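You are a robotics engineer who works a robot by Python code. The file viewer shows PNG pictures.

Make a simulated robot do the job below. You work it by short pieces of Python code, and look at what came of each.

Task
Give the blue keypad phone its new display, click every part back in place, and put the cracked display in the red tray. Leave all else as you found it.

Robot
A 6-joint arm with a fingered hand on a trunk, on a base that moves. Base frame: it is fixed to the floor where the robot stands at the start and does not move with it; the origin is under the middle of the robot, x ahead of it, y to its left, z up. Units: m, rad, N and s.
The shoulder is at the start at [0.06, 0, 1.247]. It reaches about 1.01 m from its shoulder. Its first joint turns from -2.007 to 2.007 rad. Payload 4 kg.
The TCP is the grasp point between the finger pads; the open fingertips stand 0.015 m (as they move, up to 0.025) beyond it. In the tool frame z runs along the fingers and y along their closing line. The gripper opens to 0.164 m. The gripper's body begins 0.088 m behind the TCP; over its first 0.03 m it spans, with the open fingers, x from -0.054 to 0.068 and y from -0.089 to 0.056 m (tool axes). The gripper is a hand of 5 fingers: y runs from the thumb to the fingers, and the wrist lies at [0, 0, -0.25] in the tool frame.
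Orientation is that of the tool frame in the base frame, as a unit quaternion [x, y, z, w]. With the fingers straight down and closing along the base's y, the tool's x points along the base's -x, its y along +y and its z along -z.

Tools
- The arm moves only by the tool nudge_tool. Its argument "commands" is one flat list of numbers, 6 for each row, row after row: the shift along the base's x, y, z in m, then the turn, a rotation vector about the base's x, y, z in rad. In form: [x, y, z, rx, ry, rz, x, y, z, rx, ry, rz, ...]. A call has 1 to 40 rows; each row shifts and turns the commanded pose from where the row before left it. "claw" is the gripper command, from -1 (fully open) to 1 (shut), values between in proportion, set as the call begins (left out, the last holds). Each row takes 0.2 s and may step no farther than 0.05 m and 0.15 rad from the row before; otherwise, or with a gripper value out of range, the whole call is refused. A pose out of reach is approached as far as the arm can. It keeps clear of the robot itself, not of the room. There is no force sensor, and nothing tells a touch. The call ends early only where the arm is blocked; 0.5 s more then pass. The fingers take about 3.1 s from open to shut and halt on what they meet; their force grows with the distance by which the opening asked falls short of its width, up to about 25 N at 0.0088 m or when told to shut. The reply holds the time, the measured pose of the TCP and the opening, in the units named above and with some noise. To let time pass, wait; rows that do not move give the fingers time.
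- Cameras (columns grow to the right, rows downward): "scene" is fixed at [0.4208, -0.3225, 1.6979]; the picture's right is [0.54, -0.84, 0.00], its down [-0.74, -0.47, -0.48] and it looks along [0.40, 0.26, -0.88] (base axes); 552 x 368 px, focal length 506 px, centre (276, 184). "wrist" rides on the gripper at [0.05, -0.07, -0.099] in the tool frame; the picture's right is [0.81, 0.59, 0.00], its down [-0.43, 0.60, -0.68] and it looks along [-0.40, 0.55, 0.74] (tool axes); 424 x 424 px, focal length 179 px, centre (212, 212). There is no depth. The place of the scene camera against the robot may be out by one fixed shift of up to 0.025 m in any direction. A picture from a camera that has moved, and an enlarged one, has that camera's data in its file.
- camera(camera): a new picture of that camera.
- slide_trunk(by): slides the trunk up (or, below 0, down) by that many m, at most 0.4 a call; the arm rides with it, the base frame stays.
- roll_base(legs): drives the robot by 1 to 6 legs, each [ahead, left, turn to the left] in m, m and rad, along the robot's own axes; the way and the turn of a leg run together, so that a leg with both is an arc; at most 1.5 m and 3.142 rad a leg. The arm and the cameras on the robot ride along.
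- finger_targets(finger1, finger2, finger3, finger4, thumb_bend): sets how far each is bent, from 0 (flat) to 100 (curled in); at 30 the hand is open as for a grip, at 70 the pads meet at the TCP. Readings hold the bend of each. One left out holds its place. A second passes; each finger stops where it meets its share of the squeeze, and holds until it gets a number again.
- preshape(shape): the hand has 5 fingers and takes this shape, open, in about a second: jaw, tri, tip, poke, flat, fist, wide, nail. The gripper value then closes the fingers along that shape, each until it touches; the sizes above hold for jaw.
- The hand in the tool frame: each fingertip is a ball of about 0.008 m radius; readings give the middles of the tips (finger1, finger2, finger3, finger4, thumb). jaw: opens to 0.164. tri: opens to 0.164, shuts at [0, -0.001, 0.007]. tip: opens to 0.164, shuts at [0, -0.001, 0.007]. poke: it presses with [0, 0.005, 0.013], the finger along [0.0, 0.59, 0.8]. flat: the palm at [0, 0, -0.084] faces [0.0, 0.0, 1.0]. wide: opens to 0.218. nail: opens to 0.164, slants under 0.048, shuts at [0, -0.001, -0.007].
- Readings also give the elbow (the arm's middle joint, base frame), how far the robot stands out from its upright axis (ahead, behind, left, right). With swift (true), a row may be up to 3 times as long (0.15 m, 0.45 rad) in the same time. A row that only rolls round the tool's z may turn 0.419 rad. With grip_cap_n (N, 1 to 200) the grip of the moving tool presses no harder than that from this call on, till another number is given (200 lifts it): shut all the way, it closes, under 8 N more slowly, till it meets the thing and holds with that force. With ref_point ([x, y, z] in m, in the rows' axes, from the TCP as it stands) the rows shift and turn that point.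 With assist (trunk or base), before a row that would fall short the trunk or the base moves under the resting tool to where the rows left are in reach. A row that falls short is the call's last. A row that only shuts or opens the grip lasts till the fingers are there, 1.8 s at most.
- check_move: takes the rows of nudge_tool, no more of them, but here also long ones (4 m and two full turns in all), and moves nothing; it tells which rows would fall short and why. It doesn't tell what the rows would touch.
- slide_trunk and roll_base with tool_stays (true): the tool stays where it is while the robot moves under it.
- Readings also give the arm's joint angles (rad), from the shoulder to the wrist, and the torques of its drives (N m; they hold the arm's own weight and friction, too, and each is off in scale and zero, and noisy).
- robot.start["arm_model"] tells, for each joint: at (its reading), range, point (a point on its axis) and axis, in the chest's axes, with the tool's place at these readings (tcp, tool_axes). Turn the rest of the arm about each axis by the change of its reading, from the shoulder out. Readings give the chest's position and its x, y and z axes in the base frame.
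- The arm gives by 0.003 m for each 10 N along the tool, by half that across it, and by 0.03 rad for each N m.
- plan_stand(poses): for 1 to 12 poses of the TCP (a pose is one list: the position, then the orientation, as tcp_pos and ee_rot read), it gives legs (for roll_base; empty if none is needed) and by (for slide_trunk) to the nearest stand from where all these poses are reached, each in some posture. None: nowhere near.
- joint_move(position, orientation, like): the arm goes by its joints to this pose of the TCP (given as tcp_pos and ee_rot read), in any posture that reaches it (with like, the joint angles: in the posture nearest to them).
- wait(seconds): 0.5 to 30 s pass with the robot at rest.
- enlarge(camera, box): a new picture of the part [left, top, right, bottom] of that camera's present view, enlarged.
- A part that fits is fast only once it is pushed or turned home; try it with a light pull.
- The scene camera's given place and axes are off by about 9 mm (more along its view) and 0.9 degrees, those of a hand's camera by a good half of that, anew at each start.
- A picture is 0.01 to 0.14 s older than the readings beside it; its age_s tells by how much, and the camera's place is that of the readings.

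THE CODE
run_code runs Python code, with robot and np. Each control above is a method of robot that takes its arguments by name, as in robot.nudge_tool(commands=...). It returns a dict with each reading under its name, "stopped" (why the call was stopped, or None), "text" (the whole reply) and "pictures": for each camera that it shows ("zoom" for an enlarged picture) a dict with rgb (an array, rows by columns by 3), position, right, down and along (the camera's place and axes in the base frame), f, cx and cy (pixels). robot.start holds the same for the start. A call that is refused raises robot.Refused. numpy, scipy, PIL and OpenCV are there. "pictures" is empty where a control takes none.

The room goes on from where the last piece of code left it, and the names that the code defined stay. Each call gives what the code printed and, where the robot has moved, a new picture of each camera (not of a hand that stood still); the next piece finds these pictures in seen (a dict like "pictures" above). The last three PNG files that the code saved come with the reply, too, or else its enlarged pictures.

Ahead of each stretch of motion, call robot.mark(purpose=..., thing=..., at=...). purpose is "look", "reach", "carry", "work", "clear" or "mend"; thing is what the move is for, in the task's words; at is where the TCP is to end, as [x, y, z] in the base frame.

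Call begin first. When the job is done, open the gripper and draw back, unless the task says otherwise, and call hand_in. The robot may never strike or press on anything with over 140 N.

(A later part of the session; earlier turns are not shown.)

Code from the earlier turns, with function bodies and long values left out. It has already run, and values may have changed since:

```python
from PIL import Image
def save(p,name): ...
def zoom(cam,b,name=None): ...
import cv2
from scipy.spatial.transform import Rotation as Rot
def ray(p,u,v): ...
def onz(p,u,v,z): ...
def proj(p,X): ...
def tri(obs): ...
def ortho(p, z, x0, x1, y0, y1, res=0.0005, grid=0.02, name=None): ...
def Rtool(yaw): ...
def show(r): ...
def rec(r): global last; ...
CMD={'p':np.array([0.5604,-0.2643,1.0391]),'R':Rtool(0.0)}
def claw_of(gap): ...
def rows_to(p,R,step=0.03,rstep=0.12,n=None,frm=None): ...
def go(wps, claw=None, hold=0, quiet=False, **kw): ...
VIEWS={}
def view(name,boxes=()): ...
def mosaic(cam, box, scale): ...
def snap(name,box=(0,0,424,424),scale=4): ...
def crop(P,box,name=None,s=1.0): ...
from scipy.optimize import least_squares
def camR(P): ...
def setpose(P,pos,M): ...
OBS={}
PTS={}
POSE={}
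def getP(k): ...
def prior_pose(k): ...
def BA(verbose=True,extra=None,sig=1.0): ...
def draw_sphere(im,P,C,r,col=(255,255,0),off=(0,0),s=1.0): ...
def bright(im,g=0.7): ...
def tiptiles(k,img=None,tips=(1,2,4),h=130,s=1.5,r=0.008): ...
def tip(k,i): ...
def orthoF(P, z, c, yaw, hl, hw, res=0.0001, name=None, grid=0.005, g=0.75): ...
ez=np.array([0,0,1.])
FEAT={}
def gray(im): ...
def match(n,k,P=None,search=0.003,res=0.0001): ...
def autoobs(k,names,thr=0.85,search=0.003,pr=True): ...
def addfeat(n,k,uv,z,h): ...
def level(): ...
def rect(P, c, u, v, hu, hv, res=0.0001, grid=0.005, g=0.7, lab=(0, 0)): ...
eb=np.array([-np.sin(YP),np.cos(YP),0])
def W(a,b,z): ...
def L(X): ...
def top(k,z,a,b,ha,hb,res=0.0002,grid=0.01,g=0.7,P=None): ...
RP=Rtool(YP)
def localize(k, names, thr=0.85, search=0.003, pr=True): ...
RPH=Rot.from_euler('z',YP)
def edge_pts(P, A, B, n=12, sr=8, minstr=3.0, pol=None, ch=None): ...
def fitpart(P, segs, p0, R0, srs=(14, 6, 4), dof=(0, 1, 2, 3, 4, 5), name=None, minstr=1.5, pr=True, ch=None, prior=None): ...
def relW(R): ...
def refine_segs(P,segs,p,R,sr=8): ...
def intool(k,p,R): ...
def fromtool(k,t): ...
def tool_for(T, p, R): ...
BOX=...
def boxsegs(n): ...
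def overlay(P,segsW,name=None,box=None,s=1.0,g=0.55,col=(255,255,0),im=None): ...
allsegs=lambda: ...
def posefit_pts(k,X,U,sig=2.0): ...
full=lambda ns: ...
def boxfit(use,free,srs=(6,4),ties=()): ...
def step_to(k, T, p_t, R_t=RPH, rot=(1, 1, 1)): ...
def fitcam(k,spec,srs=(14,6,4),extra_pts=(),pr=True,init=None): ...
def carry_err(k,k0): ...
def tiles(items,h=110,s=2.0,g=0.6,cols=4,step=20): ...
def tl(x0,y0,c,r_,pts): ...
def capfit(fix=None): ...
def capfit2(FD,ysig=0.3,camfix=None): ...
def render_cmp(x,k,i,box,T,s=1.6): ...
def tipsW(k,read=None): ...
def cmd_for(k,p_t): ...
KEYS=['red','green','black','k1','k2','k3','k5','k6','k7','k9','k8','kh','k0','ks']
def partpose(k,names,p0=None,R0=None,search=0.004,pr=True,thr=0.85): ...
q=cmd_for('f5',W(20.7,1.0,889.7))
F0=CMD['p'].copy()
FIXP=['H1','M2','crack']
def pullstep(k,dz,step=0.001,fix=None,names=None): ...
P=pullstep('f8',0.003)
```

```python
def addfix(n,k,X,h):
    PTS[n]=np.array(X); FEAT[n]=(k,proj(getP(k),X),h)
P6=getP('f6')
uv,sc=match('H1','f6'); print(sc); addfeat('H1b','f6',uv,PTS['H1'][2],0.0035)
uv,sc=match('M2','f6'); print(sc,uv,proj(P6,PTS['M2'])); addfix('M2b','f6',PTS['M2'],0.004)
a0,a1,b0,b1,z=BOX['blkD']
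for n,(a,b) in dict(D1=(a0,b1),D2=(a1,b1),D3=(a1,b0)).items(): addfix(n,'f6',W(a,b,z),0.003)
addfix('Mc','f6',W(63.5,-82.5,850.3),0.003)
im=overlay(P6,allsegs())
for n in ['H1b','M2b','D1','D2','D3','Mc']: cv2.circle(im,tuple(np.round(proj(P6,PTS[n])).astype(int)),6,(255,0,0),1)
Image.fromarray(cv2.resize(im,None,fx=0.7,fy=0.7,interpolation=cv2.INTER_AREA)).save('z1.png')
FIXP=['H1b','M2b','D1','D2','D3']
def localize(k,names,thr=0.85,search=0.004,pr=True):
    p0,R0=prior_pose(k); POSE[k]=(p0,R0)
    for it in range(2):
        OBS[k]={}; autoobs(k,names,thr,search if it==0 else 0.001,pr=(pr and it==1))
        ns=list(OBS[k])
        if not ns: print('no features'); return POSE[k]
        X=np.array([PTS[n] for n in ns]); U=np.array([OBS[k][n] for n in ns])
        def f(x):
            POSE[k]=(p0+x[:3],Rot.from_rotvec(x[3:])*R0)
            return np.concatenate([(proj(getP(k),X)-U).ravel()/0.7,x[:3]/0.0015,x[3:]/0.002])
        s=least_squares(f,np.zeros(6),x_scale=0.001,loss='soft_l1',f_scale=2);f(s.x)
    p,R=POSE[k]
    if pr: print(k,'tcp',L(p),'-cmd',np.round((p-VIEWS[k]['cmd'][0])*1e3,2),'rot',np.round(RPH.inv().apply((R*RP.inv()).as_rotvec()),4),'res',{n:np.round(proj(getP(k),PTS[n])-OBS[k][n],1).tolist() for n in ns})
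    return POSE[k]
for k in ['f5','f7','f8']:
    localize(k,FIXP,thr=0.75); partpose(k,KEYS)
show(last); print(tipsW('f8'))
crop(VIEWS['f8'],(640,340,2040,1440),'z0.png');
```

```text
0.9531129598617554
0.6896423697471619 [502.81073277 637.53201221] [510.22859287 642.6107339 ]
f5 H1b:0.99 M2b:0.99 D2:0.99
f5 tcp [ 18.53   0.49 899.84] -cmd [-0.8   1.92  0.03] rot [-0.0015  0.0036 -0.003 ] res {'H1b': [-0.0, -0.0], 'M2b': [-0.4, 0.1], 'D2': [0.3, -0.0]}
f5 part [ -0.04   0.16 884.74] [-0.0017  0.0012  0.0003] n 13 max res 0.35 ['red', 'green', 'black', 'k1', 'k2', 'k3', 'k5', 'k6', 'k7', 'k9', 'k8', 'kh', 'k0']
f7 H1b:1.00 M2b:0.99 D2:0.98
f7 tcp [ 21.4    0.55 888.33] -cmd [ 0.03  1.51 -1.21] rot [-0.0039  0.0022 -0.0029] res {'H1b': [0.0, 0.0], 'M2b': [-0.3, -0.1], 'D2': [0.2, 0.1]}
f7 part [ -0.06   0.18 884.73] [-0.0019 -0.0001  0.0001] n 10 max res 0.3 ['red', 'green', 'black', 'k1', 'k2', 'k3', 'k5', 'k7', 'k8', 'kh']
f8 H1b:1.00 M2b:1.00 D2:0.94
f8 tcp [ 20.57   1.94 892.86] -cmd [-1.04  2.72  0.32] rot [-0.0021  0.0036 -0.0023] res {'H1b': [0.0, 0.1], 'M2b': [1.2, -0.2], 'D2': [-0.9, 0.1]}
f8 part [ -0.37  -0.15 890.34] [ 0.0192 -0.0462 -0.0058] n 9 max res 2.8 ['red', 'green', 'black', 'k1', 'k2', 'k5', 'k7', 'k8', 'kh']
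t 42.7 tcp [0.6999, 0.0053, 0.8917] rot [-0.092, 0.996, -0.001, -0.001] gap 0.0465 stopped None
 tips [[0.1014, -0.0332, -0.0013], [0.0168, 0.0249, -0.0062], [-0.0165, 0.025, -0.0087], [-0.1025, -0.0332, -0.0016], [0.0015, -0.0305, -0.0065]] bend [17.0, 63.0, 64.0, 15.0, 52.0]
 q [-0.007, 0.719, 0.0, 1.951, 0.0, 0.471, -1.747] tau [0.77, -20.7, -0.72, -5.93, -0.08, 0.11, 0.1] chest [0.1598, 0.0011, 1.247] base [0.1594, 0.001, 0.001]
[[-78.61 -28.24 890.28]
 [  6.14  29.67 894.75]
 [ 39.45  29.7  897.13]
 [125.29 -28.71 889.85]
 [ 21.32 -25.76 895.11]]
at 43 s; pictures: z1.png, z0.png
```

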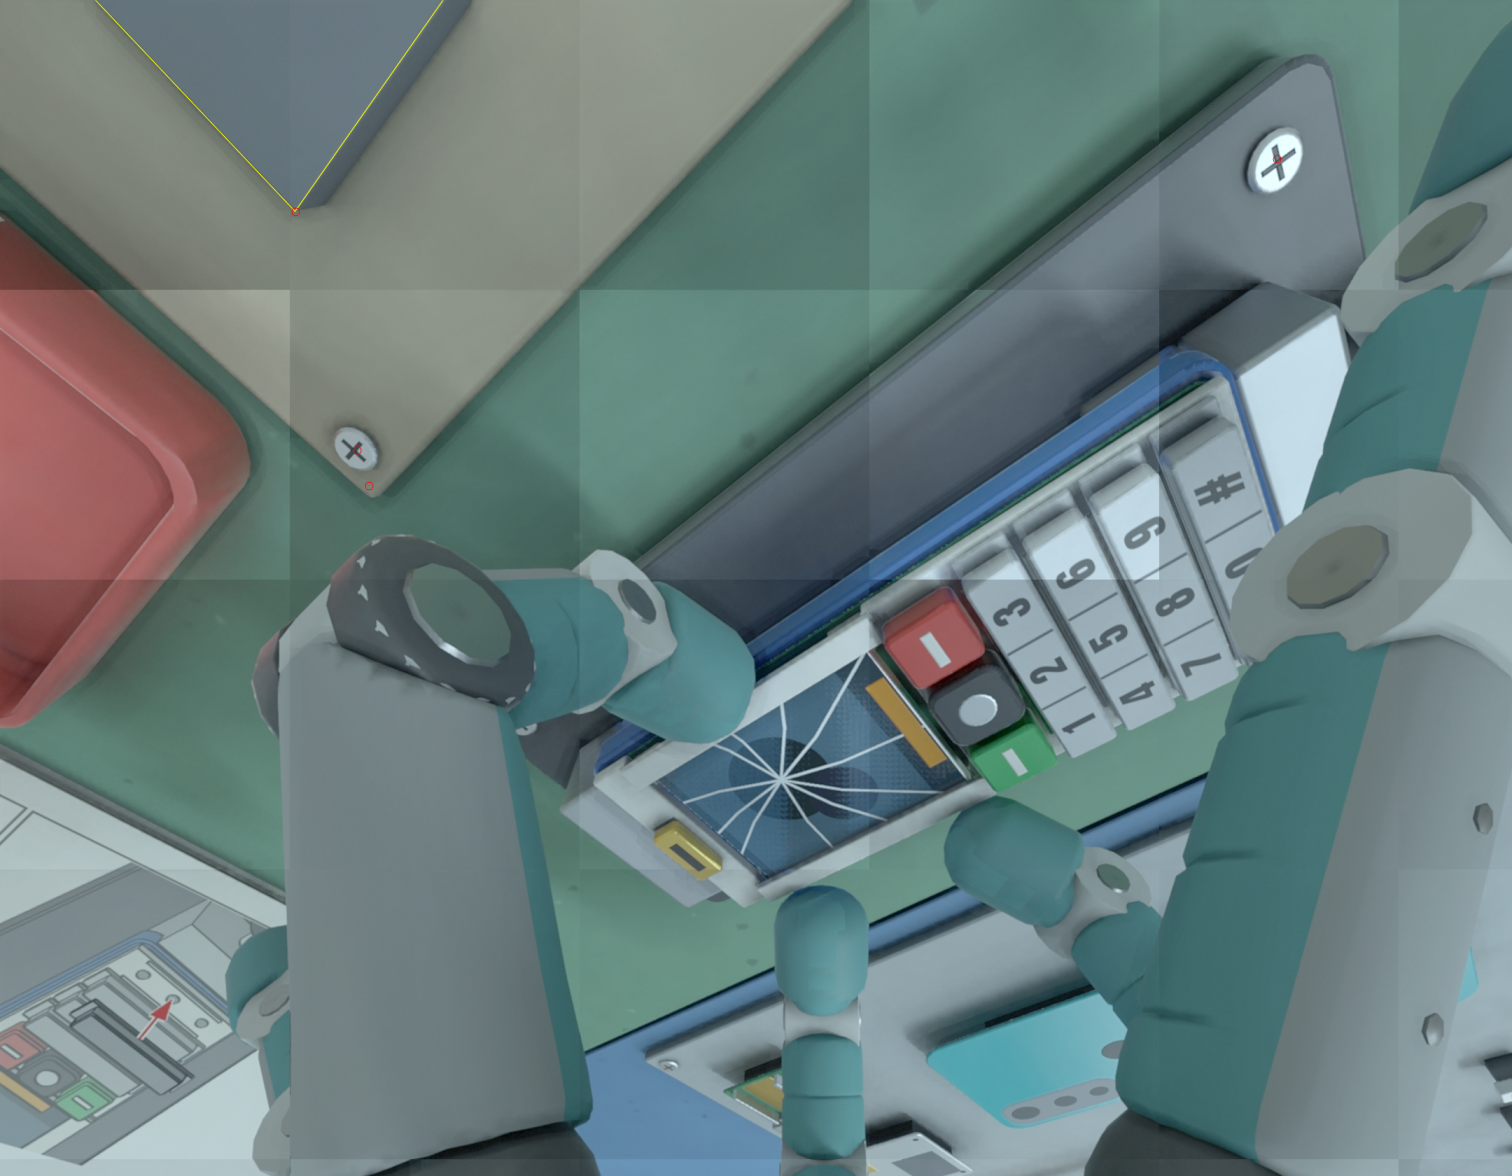

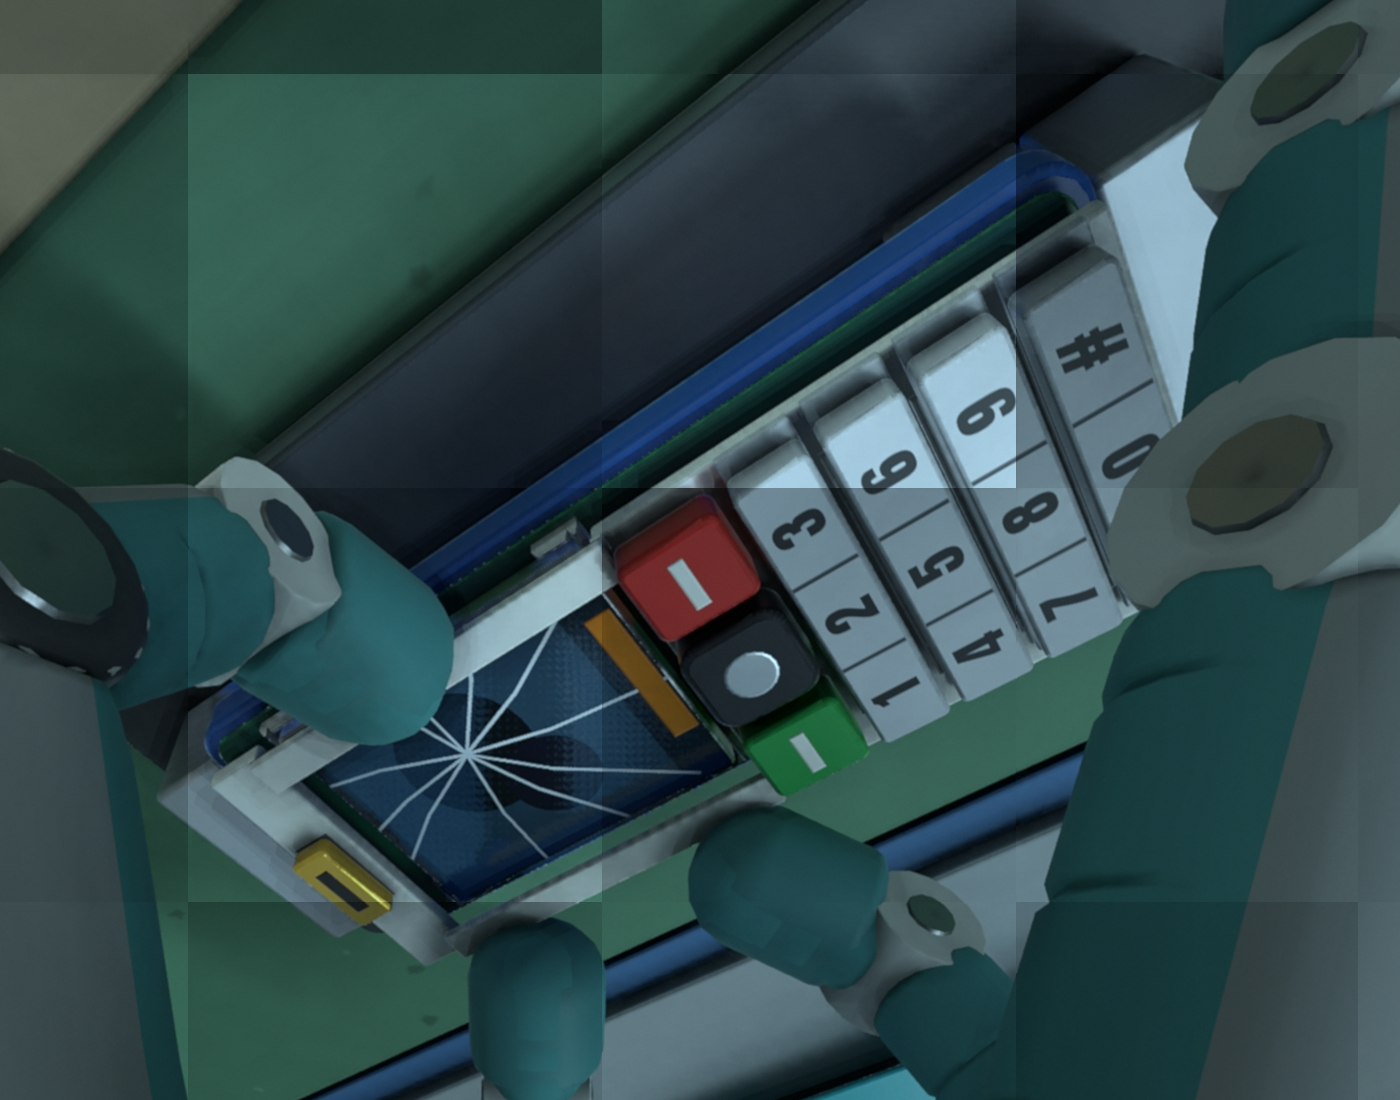

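```python
addfeat('ear','f2',(600+313,400+737),0.887,0.0045)
for it in range(2):
    obs=[(getP('f2'),*FEAT['ear'][1])]
    for k in ['f1','f3','f5','f6']:
        if k=='f5': localize('f5',['H1']+KEYS,pr=False)
        uv,sc=match('ear',k); print(k,sc)
        if sc>0.8: obs.append((getP(k),*uv))
    PTS['ear'],e=tri(obs); print(L(PTS['ear']),e)
FK=KEYS+['ear']
localize('f7',['H1b','crack']+KEYS,pr=False)
TF0=intool('f7',W(0,0,885),RPH)
p,R=partpose('f8',FK,*fromtool('f8',TF0),search=0.002)
TF=intool('f8',p,R); print(TF0[0],TF[0],(TF[1]*TF0[1].inv()).as_rotvec())
```

```text
f1 0.9677698016166687
f3 0.9955763220787048
f5 0.991786003112793
f6 0.9873184561729431
[ 54.86  -0.36 885.9 ] [array([0.2, 0.3]), array([0.1, 0.1]), array([-0.1, -0.1]), array([ 0.1, -0.2]), array([-0.3, -0.2])]
f1 0.9683700799942017
f3 0.9959748387336731
f5 0.9894538521766663
f6 0.9898431897163391
[ 54.84  -0.37 885.92] [array([0.2, 0.3]), array([0.1, 0.1]), array([-0. , -0.1]), array([ 0. , -0.3]), array([-0.3, -0.1])]
f8 part [ -0.43   0.81 888.91] [ 0.0344 -0.0139  0.0135] n 10 max res 4.04 ['red', 'green', 'black', 'k1', 'k2', 'k5', 'k7', 'k8', 'kh', 'ear']
[ 0.0214519  -0.00049075  0.00354432] [ 0.02098059 -0.00116791  0.00402213] [-0.03388291 -0.01496806 -0.01282199]
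at 43 s; pictures: none, as the robot has not moved
```

```python
def partpose(k,names,p0=None,R0=None,search=0.003,pr=True,thr=0.85,its=4):
    O=W(0,0,885); loc={n:RPH.inv().apply(PTS[n]-O) for n in names}
    p=O if p0 is None else p0; R=RPH if R0 is None else R0
    P=getP(k)
    for it in range(its):
        Rv=RPH*R.inv(); Pv=setpose(P,O+Rv.apply(P['position']-p),Rv.as_matrix()@camR(P))
        ob={}
        for n in names:
            u,v=proj(Pv,PTS[n]);H,W_=P['rgb'].shape[:2]
            if not(15<u<W_-15 and 15<v<H-15): continue
            uv,sc=match(n,k,P=Pv,search=search if it<2 else 0.0012)
            if uv is not None and sc>thr: ob[n]=uv
        X=np.array([loc[n] for n in ob]);U=np.array(list(ob.values()))
        def f(x): return (proj(P,p+x[:3]+(Rot.from_rotvec(x[3:])*R).apply(X))-U).ravel()
        s=least_squares(f,np.zeros(6),x_scale=0.001,loss='soft_l1',f_scale=0.7); p=p+s.x[:3];R=Rot.from_rotvec(s.x[3:])*R
    if pr: print(k,'part',L(p),relW(R),{n:np.round(e,1).tolist() for n,e in zip(ob,s.fun.reshape(-1,2))})
    return p,R
p,R=partpose('f8',FK,*fromtool('f8',TF0),thr=0.7)
def virt(k,p,R,O=None):
    O=W(0,0,885) if O is None else O; P=getP(k); Rv=RPH*R.inv(); return setpose(P,O+Rv.apply(P['position']-p),Rv.as_matrix()@camR(P))
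Image.fromarray(np.hstack([top('f7',889,0,0,66,30,0.000125,0.005),top('f8',889,0,0,66,30,0.000125,0.005,P=virt('f8',p,R))])).save('z0.png')
```

```text
f8 part [ -0.46   0.59 889.11] [ 0.0287 -0.0187  0.0078] {'red': [0.2, -0.1], 'green': [-0.8, -3.6], 'black': [0.4, -1.9], 'k1': [1.5, -0.3], 'k2': [0.7, -0.3], 'k3': [-1.5, -0.2], 'k5': [0.6, 0.2], 'k6': [-1.0, 0.5], 'k7': [2.5, 0.1], 'k9': [-0.2, 0.9], 'k8': [0.6, 0.5], 'kh': [-2.3, 0.4], 'k0': [0.1, -0.5], 'ear': [-3.3, 0.3]}
at 43 s; pictures: z0.png
```

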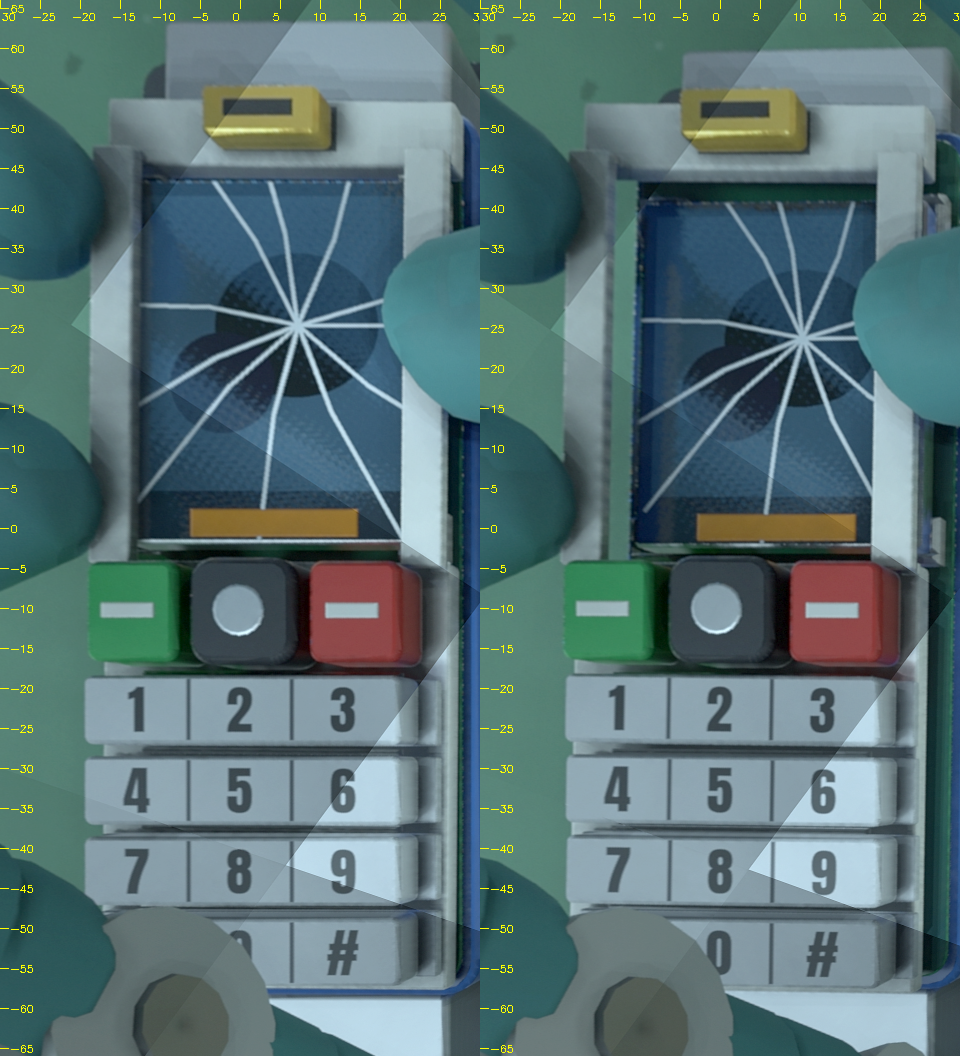

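```python
FRM=[((2,22.8,0),(49,22.8,0)),((2,17.8,0),(46,17.8,0)),((0,-17.8,0),(14,-17.8,0)),((36,-17.8,0),(46,-17.8,0)),((5,-22.8,0),(14,-22.8,0)),
     ((59,10,-2.7),(59,22,-2.7)),((59,-22,-2.7),(59,-10,-2.7)),((52,23,-2.7),(58,23,-2.7)),((-57,-23,-5.2),(-5,-23,-5.2)),((-59.2,-22,-2.7),(-59.2,-5,-2.7)),((51,18.3,0),(51,22.3,0))]
def segoffs(P,segs,p,R,sr=8):
    out=[]
    for A,B in segs:
        A=np.array(A,float);B=np.array(B,float); e=edge_pts(P,p+R.apply(A*1e-3),p+R.apply(B*1e-3),n=16,sr=sr,minstr=1.5)
        ax=1 if abs(A[0]-B[0])>abs(A[1]-B[1]) else 0
        v=[R.inv().apply(onz(P,*uv,(p+R.apply(A*1e-3))[2])-p)[ax]*1e3 for X,uv,nn,t in e]
        out.append(np.median(v) if len(v)>4 else np.nan)
    return np.array(out)
O=[]
for k in ['f1','f2','f3','f5','f7']:
    O.append(segoffs(getP(k),FRM,W(0,0,885),RPH,sr=7)); print(k,np.round(O[-1],2))
Image.fromarray(tiles([('f7',1400,800),('f8',1400,800),('f7',1650,620),('f8',1650,620),('f7',1000,1200),('f8',1000,1200)],h=160,s=2,cols=2,g=0.55)).save('z0.png')
```

```text
f1 [ 22.78  17.19 -17.87 -17.84    nan  58.97  58.88    nan -23.21 -59.51    nan]
f2 [ 22.76  17.34 -17.85 -17.9     nan  59.02  58.85  22.95 -23.11 -59.41  50.7 ]
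f3 [ 22.77  17.31 -17.84 -17.84    nan  58.97  58.92  23.06 -23.11 -59.34  50.7 ]
f5 [ 22.48  17.08 -17.94 -18.29    nan  59.26  58.76  22.54 -22.8  -59.52  51.11]
f7 [ 22.47  17.07 -17.94 -18.23 -23.22  59.19  58.76  22.21 -22.82 -59.48  50.63]
at 43 s; pictures: z0.png
```

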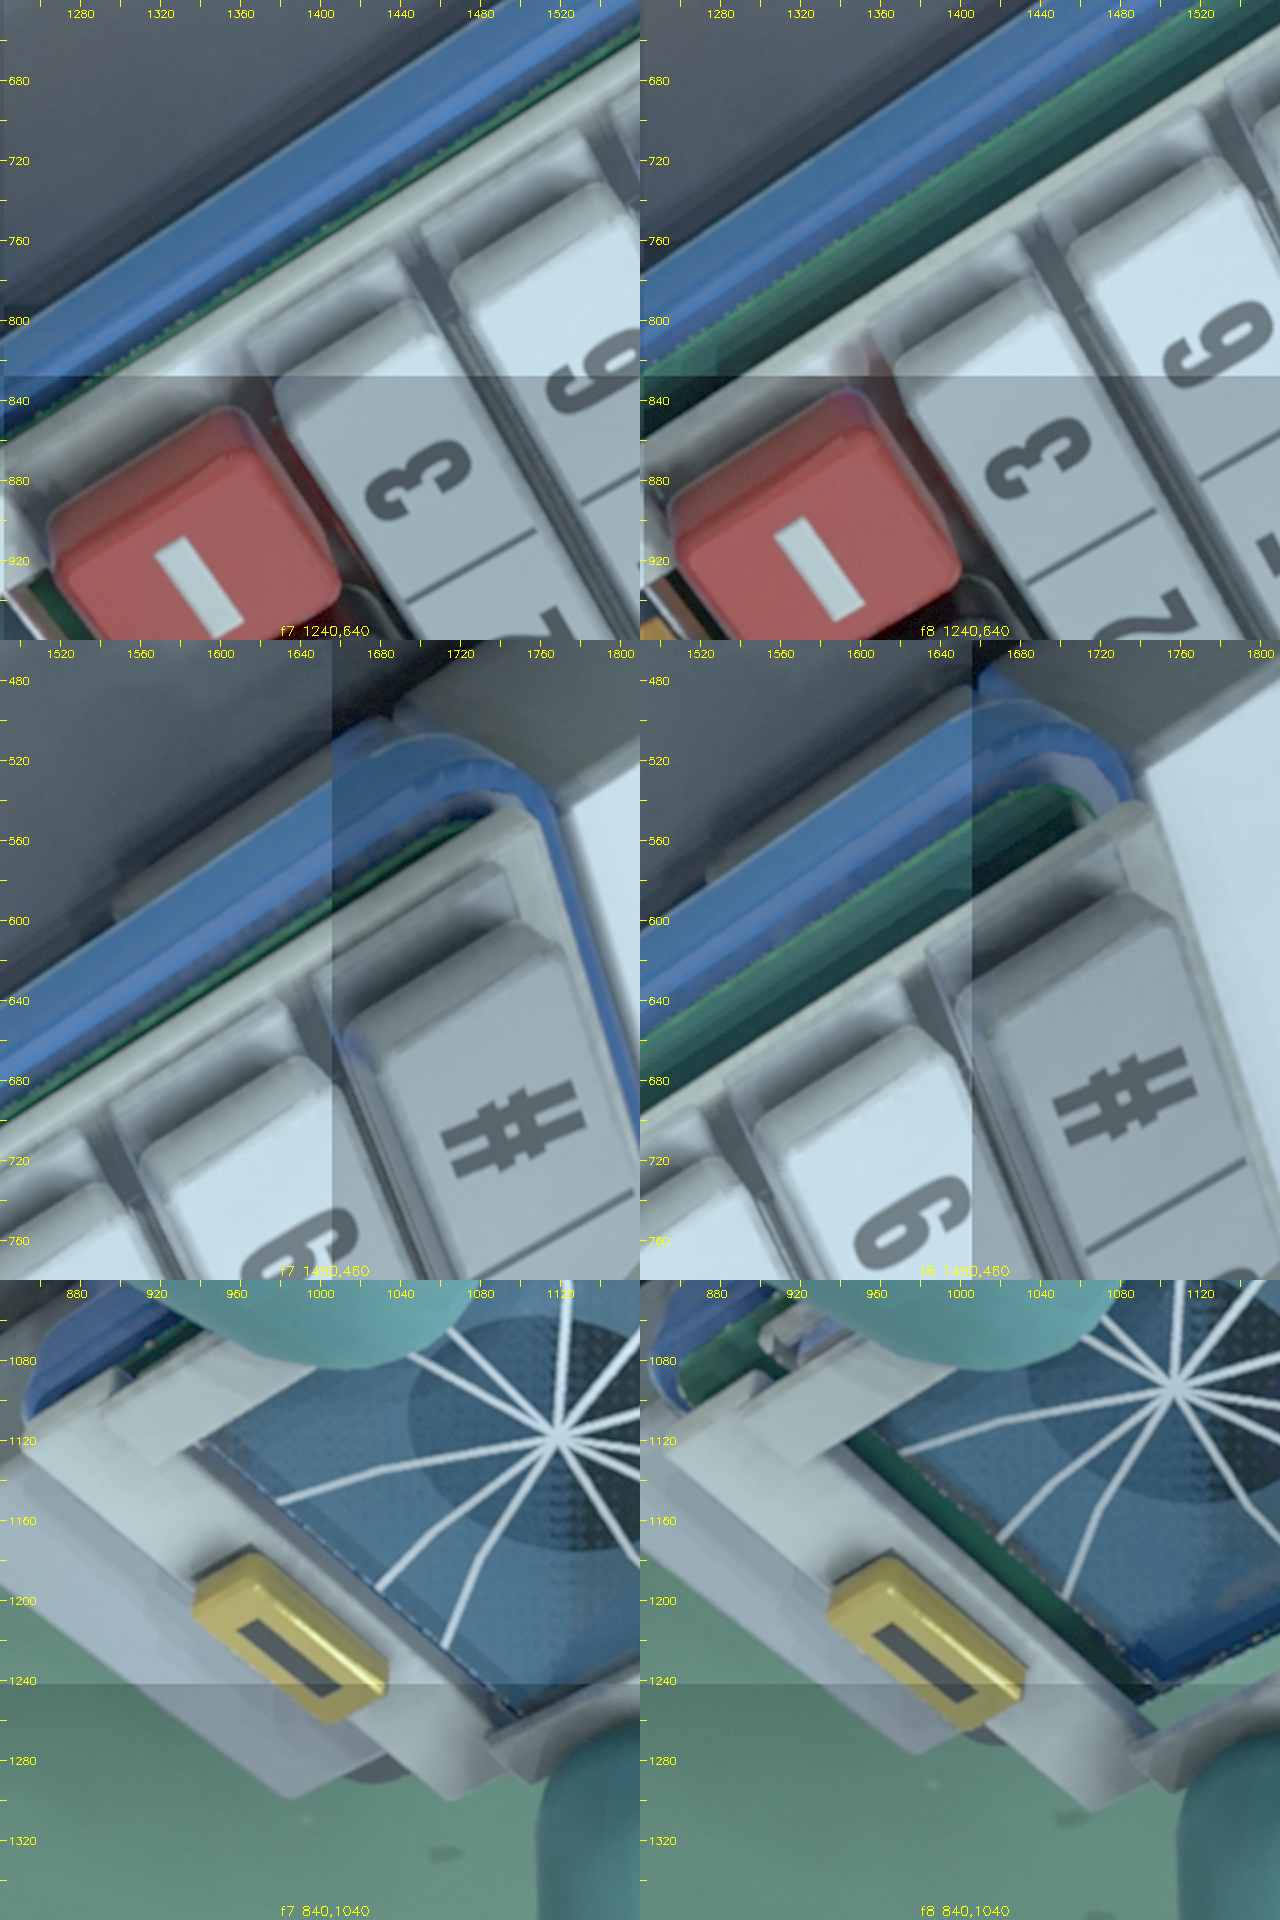

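```python
FRM=[((2,22.77,0),(49,22.77,0)),((0,-17.85,0),(14,-17.85,0)),((36,-17.85,0),(46,-17.85,0)),
     ((59,10,-2.7),(59,22,-2.7)),((58.9,-22,-2.7),(58.9,-10,-2.7)),((53,23,-2.7),(58,23,-2.7)),((-57,-23.1,-5.2),(-5,-23.1,-5.2)),((-59.38,-22,-2.7),(-59.38,-2,-2.7)),((50.7,19,0),(50.7,22.3,0)),
     ((-2,-22.8,0),(10,-22.8,0)),((49.9,-16,-2.7),(49.9,16,-2.7))]
for k in ['f2','f3']: print(np.round(segoffs(getP(k),FRM,W(0,0,885),RPH,sr=5),2))
FRM=FRM[:9]
for k in ['f3','f7']:
    p,R=fitpart(getP(k),FRM,W(0,0,885),RPH,srs=(7,4)); print(k,L(p),relW(R))
TF0=intool('f7',p,R)
p,R=fitpart(getP('f8'),FRM,*fromtool('f8',TF0),srs=(14,7,4),name='z0.png'); print('f8',L(p),relW(R)); TF=intool('f8',p,R)
print(TF0[0],TF[0],(TF[1]*TF0[1].inv()).as_rotvec())
def keyoffs(k,p,R,names=None,dz=0.0,search=0.003):
    Pv=virt(k,p,R); out={}
    for n in names or FK:
        u,v=proj(Pv,PTS[n]);H,W_=Pv['rgb'].shape[:2]
        if not(15<u<W_-15 and 15<v<H-15): continue
        uv,sc=match(n,k,P=Pv,search=search)
        if uv is not None and sc>0.72:
            d=L(onz(Pv,*uv,PTS[n][2]+dz*1e-3))-L(PTS[n]); o,dd=ray(Pv,*uv); out[n]=np.round(d[:2],2).tolist()+[round(sc,2)]
    return out
for dz in (0,-1,-1.5,-2): print(dz,keyoffs('f8',p,R,dz=dz))
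```

```text
[ 22.76 -17.85 -17.9   59.02  58.85  22.95 -23.11 -59.41  50.72 -23.18  50.05]
[ 22.76 -17.84 -17.84  58.97  58.92  23.05 -23.11 -59.34  50.72 -23.13  50.12]
fit n 82 med 0.1 per seg [(0, 19, -0.1), (1, 6, 0.0), (2, 4, -0.1), (3, 5, 0.2), (4, 5, -0.0), (5, 4, 0.1), (6, 26, -0.0), (7, 9, -0.0), (8, 4, -0.1)]
f3 [ -0.01   0.03 884.93] [-0.     -0.0013 -0.0002]
fit n 83 med 0.13 per seg [(0, 20, 0.0), (1, 6, -0.2), (2, 4, -0.2), (3, 5, -0.1), (4, 5, -0.1), (5, 4, -0.6), (6, 26, 0.0), (7, 9, 0.0), (8, 4, 1.2)]
f7 [ -0.07   0.07 884.83] [-0.0019 -0.0042 -0.0108]
fit n 83 med 0.2 per seg [(0, 19, 0.1), (1, 7, 0.2), (2, 4, -0.0), (3, 5, 0.1), (4, 5, -0.0), (5, 4, -0.7), (6, 26, -0.1), (7, 9, -0.1), (8, 4, 1.1)]
f8 [ -0.8    1.6  888.87] [ 0.0199 -0.0144 -0.0052]
[ 0.02152002 -0.00041994  0.00371433] [ 0.02135919 -0.00037488  0.00406961] [-0.02120323 -0.01145687 -0.00495886]
0 {'red': [0.56, -1.13, 1.0], 'green': [0.37, -0.32, 0.99], 'black': [0.53, -0.82, 0.99], 'k1': [0.36, -1.18, 0.99], 'k2': [0.42, -1.22, 0.99], 'k3': [0.4, -1.2, 0.84], 'k5': [0.38, -1.45, 0.99], 'k6': [0.4, -1.45, 0.81], 'k7': [0.36, -1.63, 0.99], 'k9': [0.46, -1.69, 0.84], 'k8': [0.36, -1.64, 0.98], 'kh': [0.35, -1.67, 0.99], 'k0': [0.35, -1.66, 0.76], 'ear': [0.29, 0.22, 0.95]}
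-1 {'red': [0.74, -0.56, 1.0], 'green': [0.55, 0.52, 0.99], 'black': [0.71, -0.11, 0.99], 'k1': [0.42, -0.36, 0.99], 'k2': [0.47, -0.52, 0.99], 'k3': [0.45, -0.63, 0.84], 'k5': [0.34, -0.75, 0.99], 'k6': [0.36, -0.88, 0.81], 'k7': [0.23, -0.81, 0.99], 'k9': [0.33, -1.12, 0.84], 'k8': [0.22, -0.95, 0.98], 'kh': [0.11, -1.11, 0.99], 'k0': [0.12, -0.96, 0.76], 'ear': [1.07, 0.91, 0.95]}
-1.5 {'red': [0.83, -0.28, 1.0], 'green': [0.64, 0.94, 0.99], 'black': [0.8, 0.24, 0.99], 'k1': [0.45, 0.05, 0.99], 'k2': [0.5, -0.18, 0.99], 'k3': [0.48, -0.35, 0.84], 'k5': [0.32, -0.4, 0.99], 'k6': [0.34, -0.6, 0.81], 'k7': [0.16, -0.4, 0.99], 'k9': [0.26, -0.83, 0.84], 'k8': [0.16, -0.6, 0.98], 'kh': [0.0, -0.82, 0.99], 'k0': [0.0, -0.62, 0.76], 'ear': [1.46, 1.25, 0.95]}
-2 {'red': [0.92, 0.0, 1.0], 'green': [0.73, 1.36, 0.99], 'black': [0.89, 0.59, 0.99], 'k1': [0.48, 0.46, 0.99], 'k2': [0.53, 0.17, 0.99], 'k3': [0.51, -0.06, 0.84], 'k5': [0.3, -0.06, 0.99], 'k6': [0.32, -0.31, 0.81], 'k7': [0.1, 0.01, 0.99], 'k9': [0.2, -0.55, 0.84], 'k8': [0.09, -0.25, 0.98], 'kh': [-0.12, -0.54, 0.99], 'k0': [-0.12, -0.27, 0.76], 'ear': [1.85, 1.59, 0.95]}
at 43 s; pictures: z0.png
```

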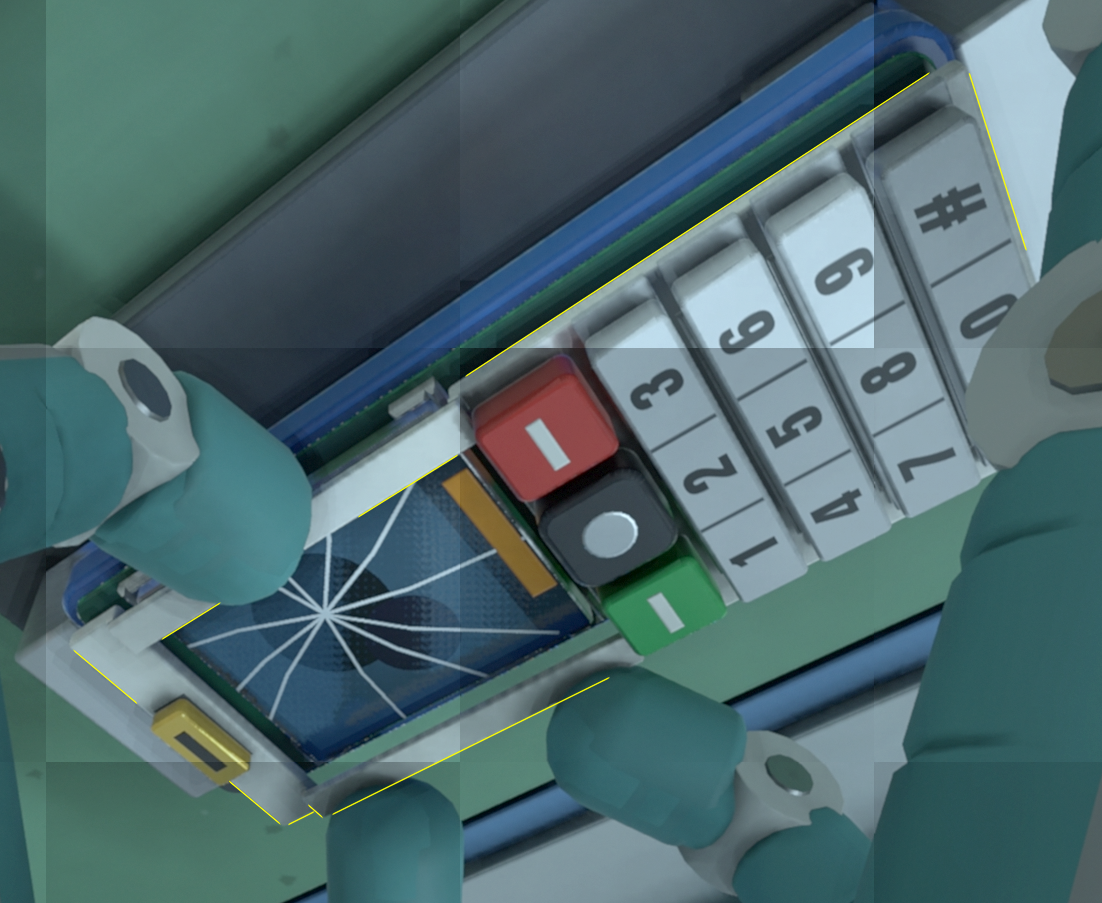

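```python
q,Rq=step_to('f8',TF,W(-0.2,0.1,888.9),rot=(0,0,0))
r=go([(q,None,0.0008)])
P=snap('f9',(20,20,380,300),6)
localize('f9',FIXP,thr=0.75)
p,R=fitpart(getP('f9'),FRM,*fromtool('f9',TF),srs=(10,6,4)); print('f9',L(p),relW(R)); TF=intool('f9',p,R)
print(keyoffs('f9',p,R)); print(tipsW('f9'))
crop(P,(640,340,2040,1440),'z0.png');
```

```text
t 43.8 tcp [0.6993, 0.0016, 0.8925] rot [-0.092, 0.996, -0.001, -0.001] gap 0.0465 stopped None
 tips [[0.0911, -0.0287, 0.0036], [0.0168, 0.0249, -0.0062], [-0.0165, 0.025, -0.0087], [-0.094, -0.03, 0.0036], [0.0015, -0.0305, -0.0065]] bend [26.0, 64.0, 64.0, 23.0, 52.0]
 q [-0.002, 0.723, 0.0, 1.946, 0.002, 0.475, -1.754] tau [0.17, -21.01, -0.49, -5.98, -0.18, 0.11, 0.15] chest [0.16, 0.0009, 1.247] base [0.1594, 0.001, 0.001]
 cmd [0.7003 0.0008 0.8926] err mm [-1.   0.8 -0.1] rot err [-0.0022  0.0018 -0.0025]
f9 H1b:0.99 M2b:0.99 D2:0.99
f9 tcp [ 21.53  -0.75 892.48] -cmd [-0.47  1.62 -0.09] rot [-0.0018  0.0026 -0.0031] res {'H1b': [0.1, 0.0], 'M2b': [-0.1, -0.3], 'D2': [0.0, 0.2]}
fit n 77 med 0.2 per seg [(0, 20, 0.1), (1, 7, 0.1), (2, 4, 0.0), (3, 5, -0.2), (4, 5, -0.1), (5, 4, -0.6), (6, 26, -0.1), (7, 2, -0.6), (8, 4, 0.7)]
f9 [ -0.17  -1.02 888.88] [ 0.0099 -0.0165 -0.0081]
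{'red': [0.87, -1.17, 1.0], 'green': [0.63, -0.38, 0.99], 'black': [0.84, -0.87, 0.99], 'k1': [0.64, -1.26, 0.99], 'k2': [0.73, -1.32, 0.99], 'k3': [0.73, -1.3, 0.86], 'k5': [0.72, -1.52, 1.0], 'k6': [0.78, -1.51, 0.81], 'k7': [0.75, -1.68, 0.8], 'k9': [0.83, -1.76, 0.86], 'k8': [0.69, -1.72, 0.99], 'ear': [0.32, 0.23, 0.96]}
[[-67.37 -26.38 884.85]
 [  7.13  27.   894.36]
 [ 40.43  27.   896.78]
 [117.73 -28.26 884.38]
 [ 22.25 -28.44 894.73]]
at 44 s; pictures: scene, wrist, z0.png
```

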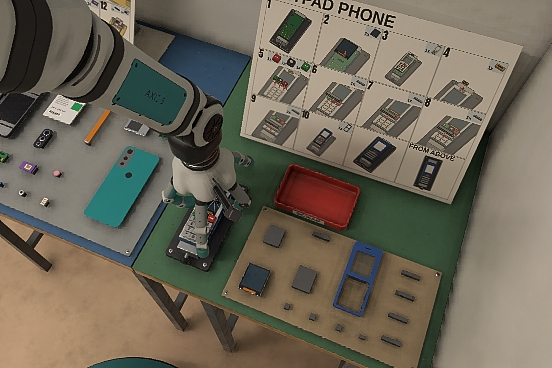

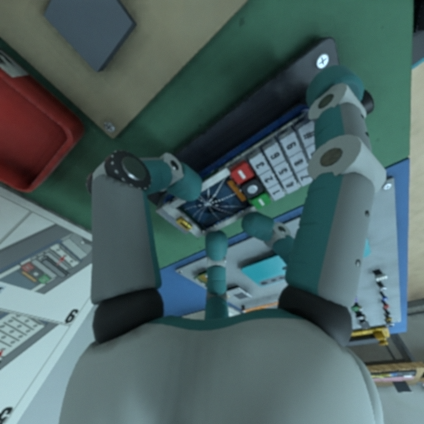

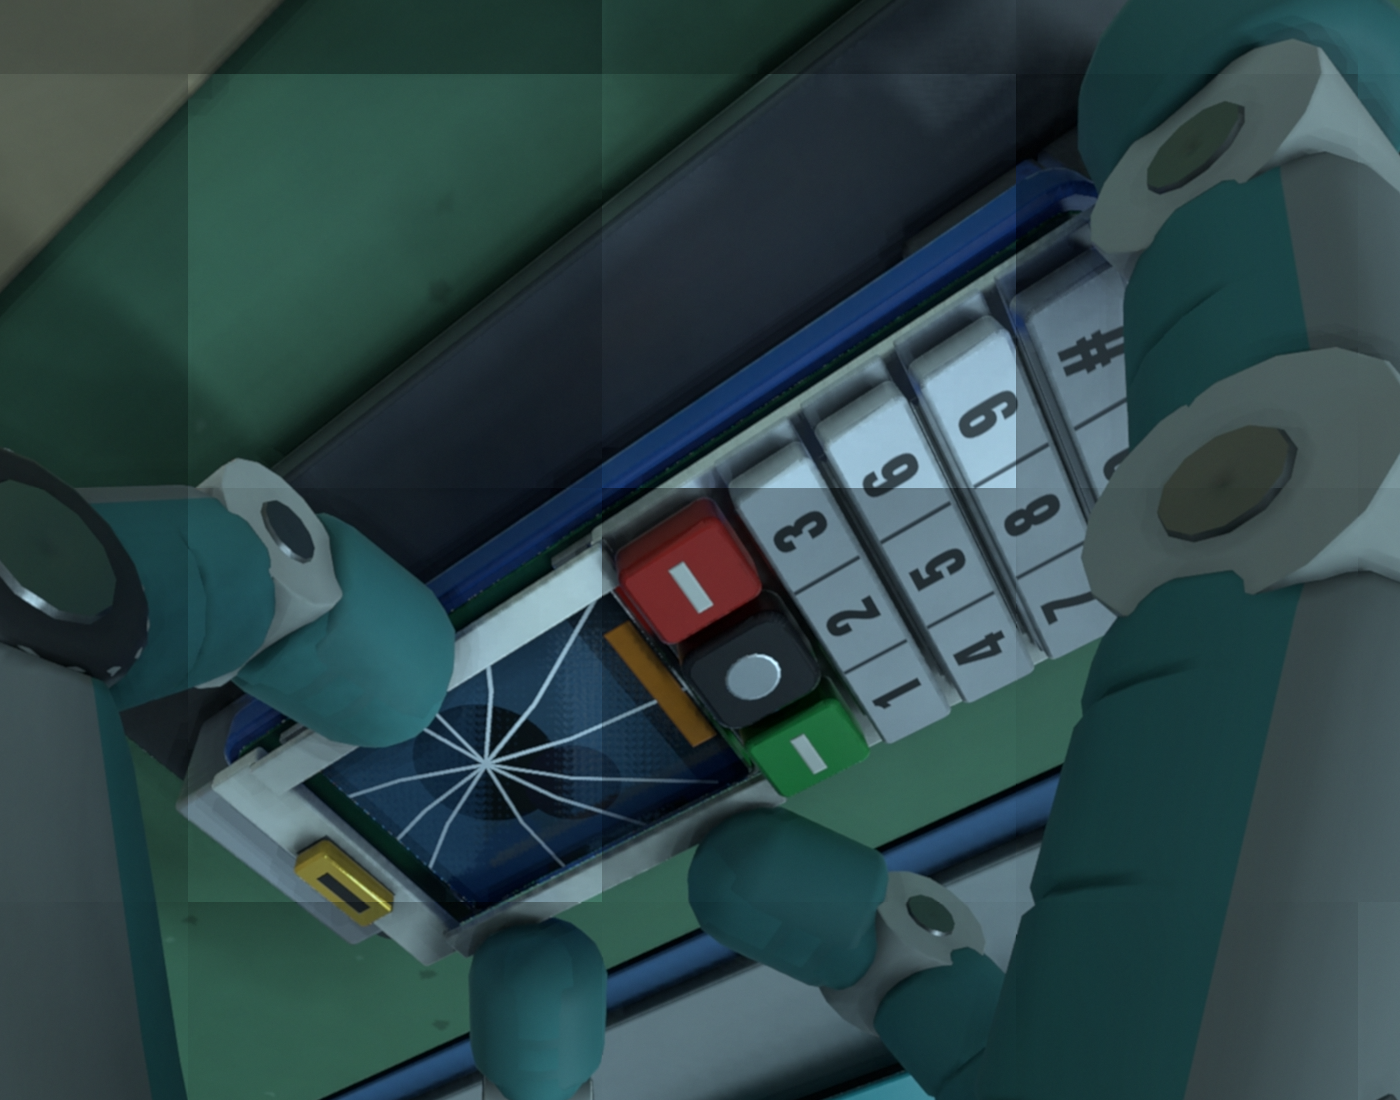

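```python
r=rec(robot.finger_targets(finger1=0,finger4=0)); show(r)
P=snap('f10',(20,20,380,300),6)
localize('f10',FIXP,thr=0.75)
p,R=fitpart(getP('f10'),FRM,*fromtool('f10',TF),srs=(10,6,4)); print('f10',L(p),relW(R)); T_=intool('f10',p,R); print(TF[0],T_[0],(T_[1]*TF[1].inv()).as_rotvec()); TF=T_
print(keyoffs('f10',p,R)); print(tipsW('f10'))
crop(P,(640,340,2040,1440),'z0.png');
```

```text
t 44.8 tcp [0.6993, 0.0017, 0.8925] rot [-0.092, 0.996, -0.001, -0.001] gap 0.0894 stopped None
 tips [[0.1047, -0.0338, -0.0053], [0.0168, 0.0249, -0.0062], [-0.0168, 0.0258, -0.0072], [-0.1011, -0.0329, -0.0019], [0.0015, -0.0305, -0.0065]] bend [14.0, 63.0, 64.0, 16.0, 52.0]
 q [-0.002, 0.723, 0.0, 1.946, 0.002, 0.475, -1.752] tau [0.07, -21.58, -0.32, -5.56, -0.1, -0.01, 0.17] chest [0.16, 0.0009, 1.247] base [0.1594, 0.001, 0.001]
f10 H1b:0.99 M2b:0.99 D2:0.99
f10 tcp [ 21.58  -0.66 892.45] -cmd [-0.44  1.72 -0.12] rot [-0.0018  0.0023 -0.003 ] res {'H1b': [0.0, 0.0], 'M2b': [-0.2, -0.2], 'D2': [0.1, 0.2]}
fit n 84 med 0.18 per seg [(0, 20, 0.2), (1, 7, 0.2), (2, 4, 0.0), (3, 5, -0.0), (4, 5, -0.0), (5, 4, -0.6), (6, 26, -0.1), (7, 9, -0.1), (8, 4, 1.1)]
f10 [  0.23  -0.75 888.79] [ 0.0128 -0.0077 -0.0052]
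[ 0.02169749 -0.00033564  0.00365228] [ 0.02133913 -0.00014627  0.00370725] [-0.00281398  0.00890157 -0.00281021]
{'red': [0.51, -1.14, 1.0], 'green': [0.31, -0.37, 0.99], 'black': [0.49, -0.84, 0.99], 'k1': [0.29, -1.26, 0.99], 'k2': [0.36, -1.31, 0.99], 'k3': [0.35, -1.26, 0.87], 'k5': [0.34, -1.49, 0.99], 'k6': [0.37, -1.47, 0.8], 'k7': [0.31, -1.69, 1.0], 'k9': [0.41, -1.72, 0.82], 'k8': [0.31, -1.71, 0.99], 'kh': [0.33, -1.74, 0.99], 'k0': [0.28, -1.71, 1.0], 'ks': [0.26, -1.69, 0.94], 'ear': [0.26, 0.19, 0.95]}
[[-80.91 -31.35 893.75]
 [  7.17  27.09 894.34]
 [ 40.77  27.89 895.26]
 [124.88 -31.07 889.86]
 [ 22.3  -28.36 894.7 ]]
at 45 s; pictures: scene, wrist, z0.png
```

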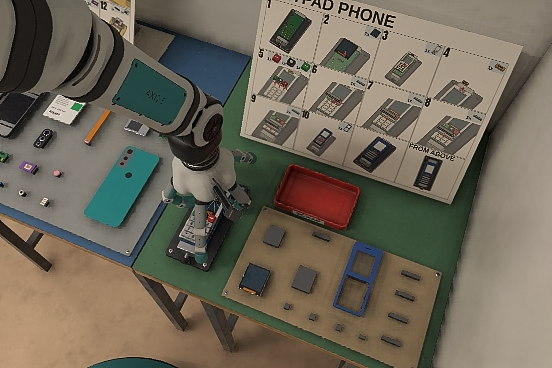

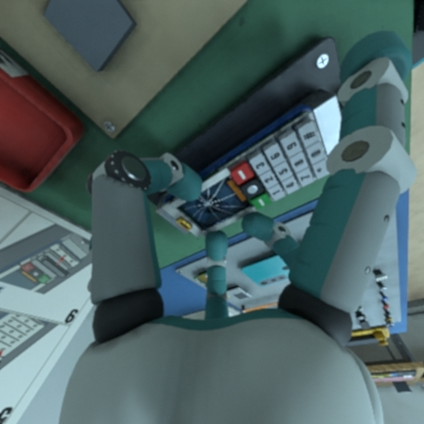

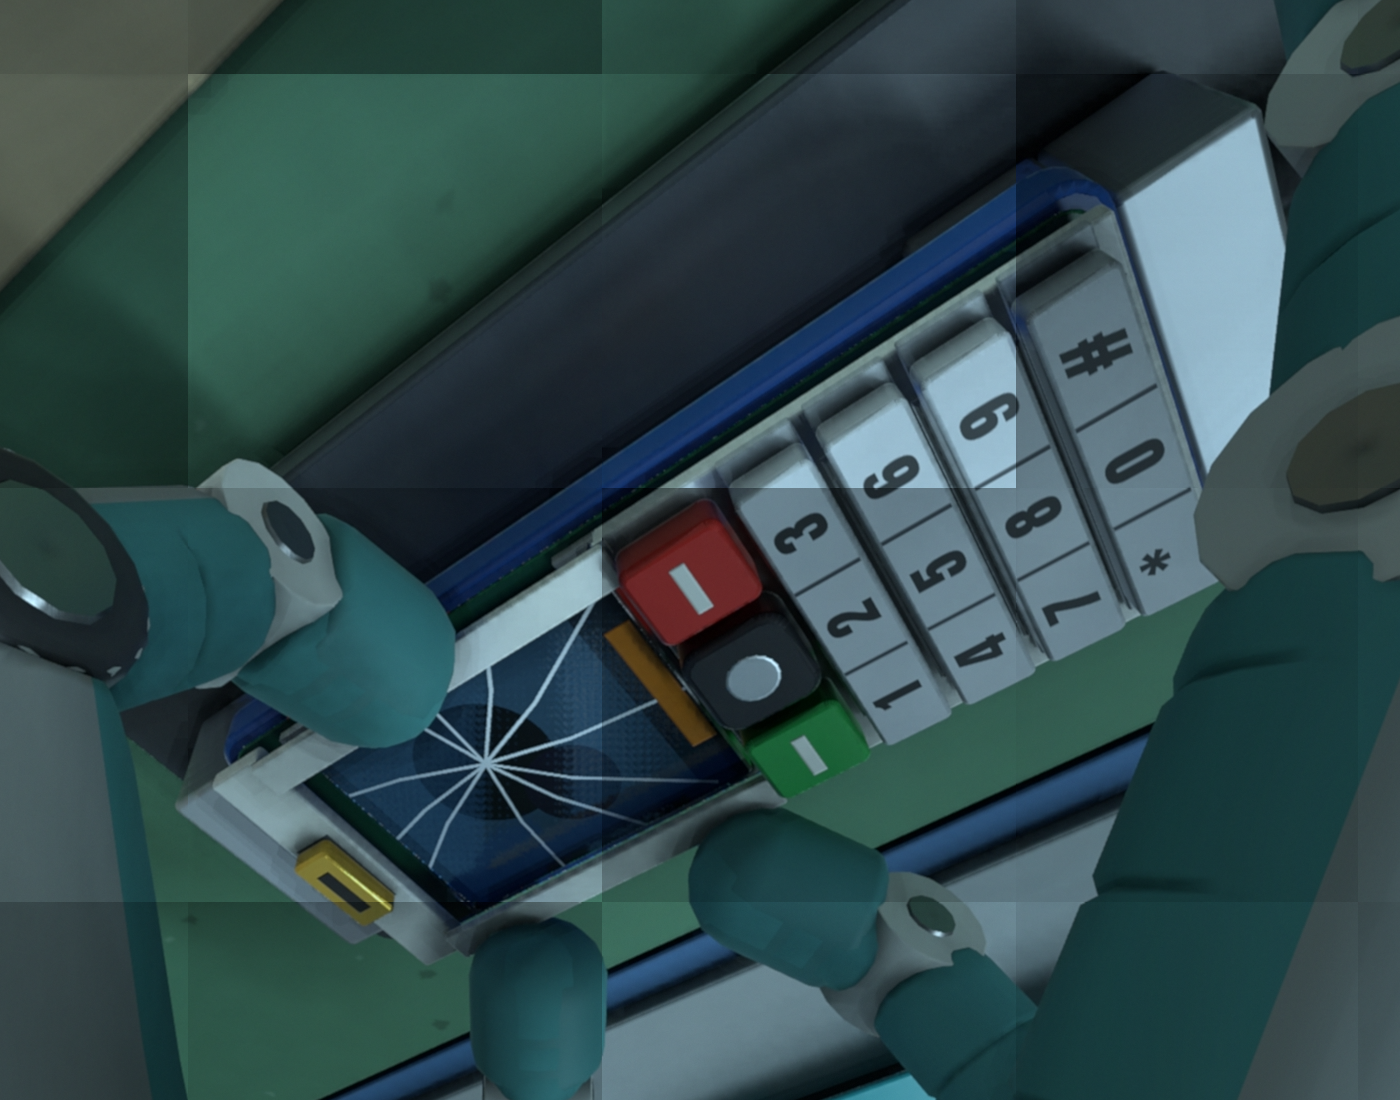

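```python
from scipy.interpolate import PchipInterpolator
def smooth(pts,T,R_end=None,claw=None,hold=0,quiet=False,**kw):
    # rounded path through pts, eased in and out over T seconds
    pts=np.array([CMD['p']]+[np.asarray(p,float) for p in pts]); d=np.r_[0,np.cumsum(np.linalg.norm(np.diff(pts,axis=0),axis=1)**0.75)]
    sp=PchipInterpolator(d/d[-1],pts); n=int(round(T/0.2)); t=np.arange(1,n+1)/n; s=0.5-0.5*np.cos(np.pi*t)
    R0=CMD['R']; rv=np.zeros(3) if R_end is None else (R_end*R0.inv()).as_rotvec()
    return go([(sp(x),Rot.from_rotvec(rv*x)*R0,0.0499) for x in s],claw=claw,hold=hold,quiet=quiet,**kw)
FREST=W(-8.3,-193,864.75)
q,Rq=step_to('f10',TF,FREST,rot=(0.7,0.7,1)); q=q+np.array([-0.0012,0,0])
robot.mark(purpose='carry',thing='key frame with its keys to its rest',at=q.tolist())
c0=CMD['p'].copy()
r=smooth([c0+0.012*ez,c0+0.020*ez-0.02*eb,q+0.032*ez+0.04*eb,q+0.018*ez+0.003*eb,q+0.008*ez],4.4,R_end=Rq)
P=snap('f11',(0,0,400,300),6)
POSE['f11']=prior_pose('f11')
overlay(getP('f11'),allsegs(),'z0.png',None,0.6);
```

```text
t 49.4 tcp [0.7272, -0.1901, 0.8762] rot [-0.096, 0.995, -0.004, -0.005] gap 0.0919 stopped None
 tips [[0.1066, -0.0344, -0.0068], [0.0168, 0.0249, -0.0062], [-0.0168, 0.0258, -0.0072], [-0.102, -0.0342, -0.0015], [0.0015, -0.0305, -0.0065]] bend [12.0, 64.0, 64.0, 15.0, 53.0]
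 q [0.353, 0.859, 0.0, 1.719, -0.021, 0.567, -2.098] tau [0.36, -23.78, -0.44, -7.06, -0.17, -0.04, 0.12] chest [0.1597, 0.0005, 1.2476] base [0.1594, 0.001, 0.001]
 cmd [ 0.7264 -0.1896  0.8764] err mm [ 0.8 -0.5 -0.2] rot err [0.0009 0.0056 0.0004]
at 49 s; pictures: scene, wrist, z0.png
```

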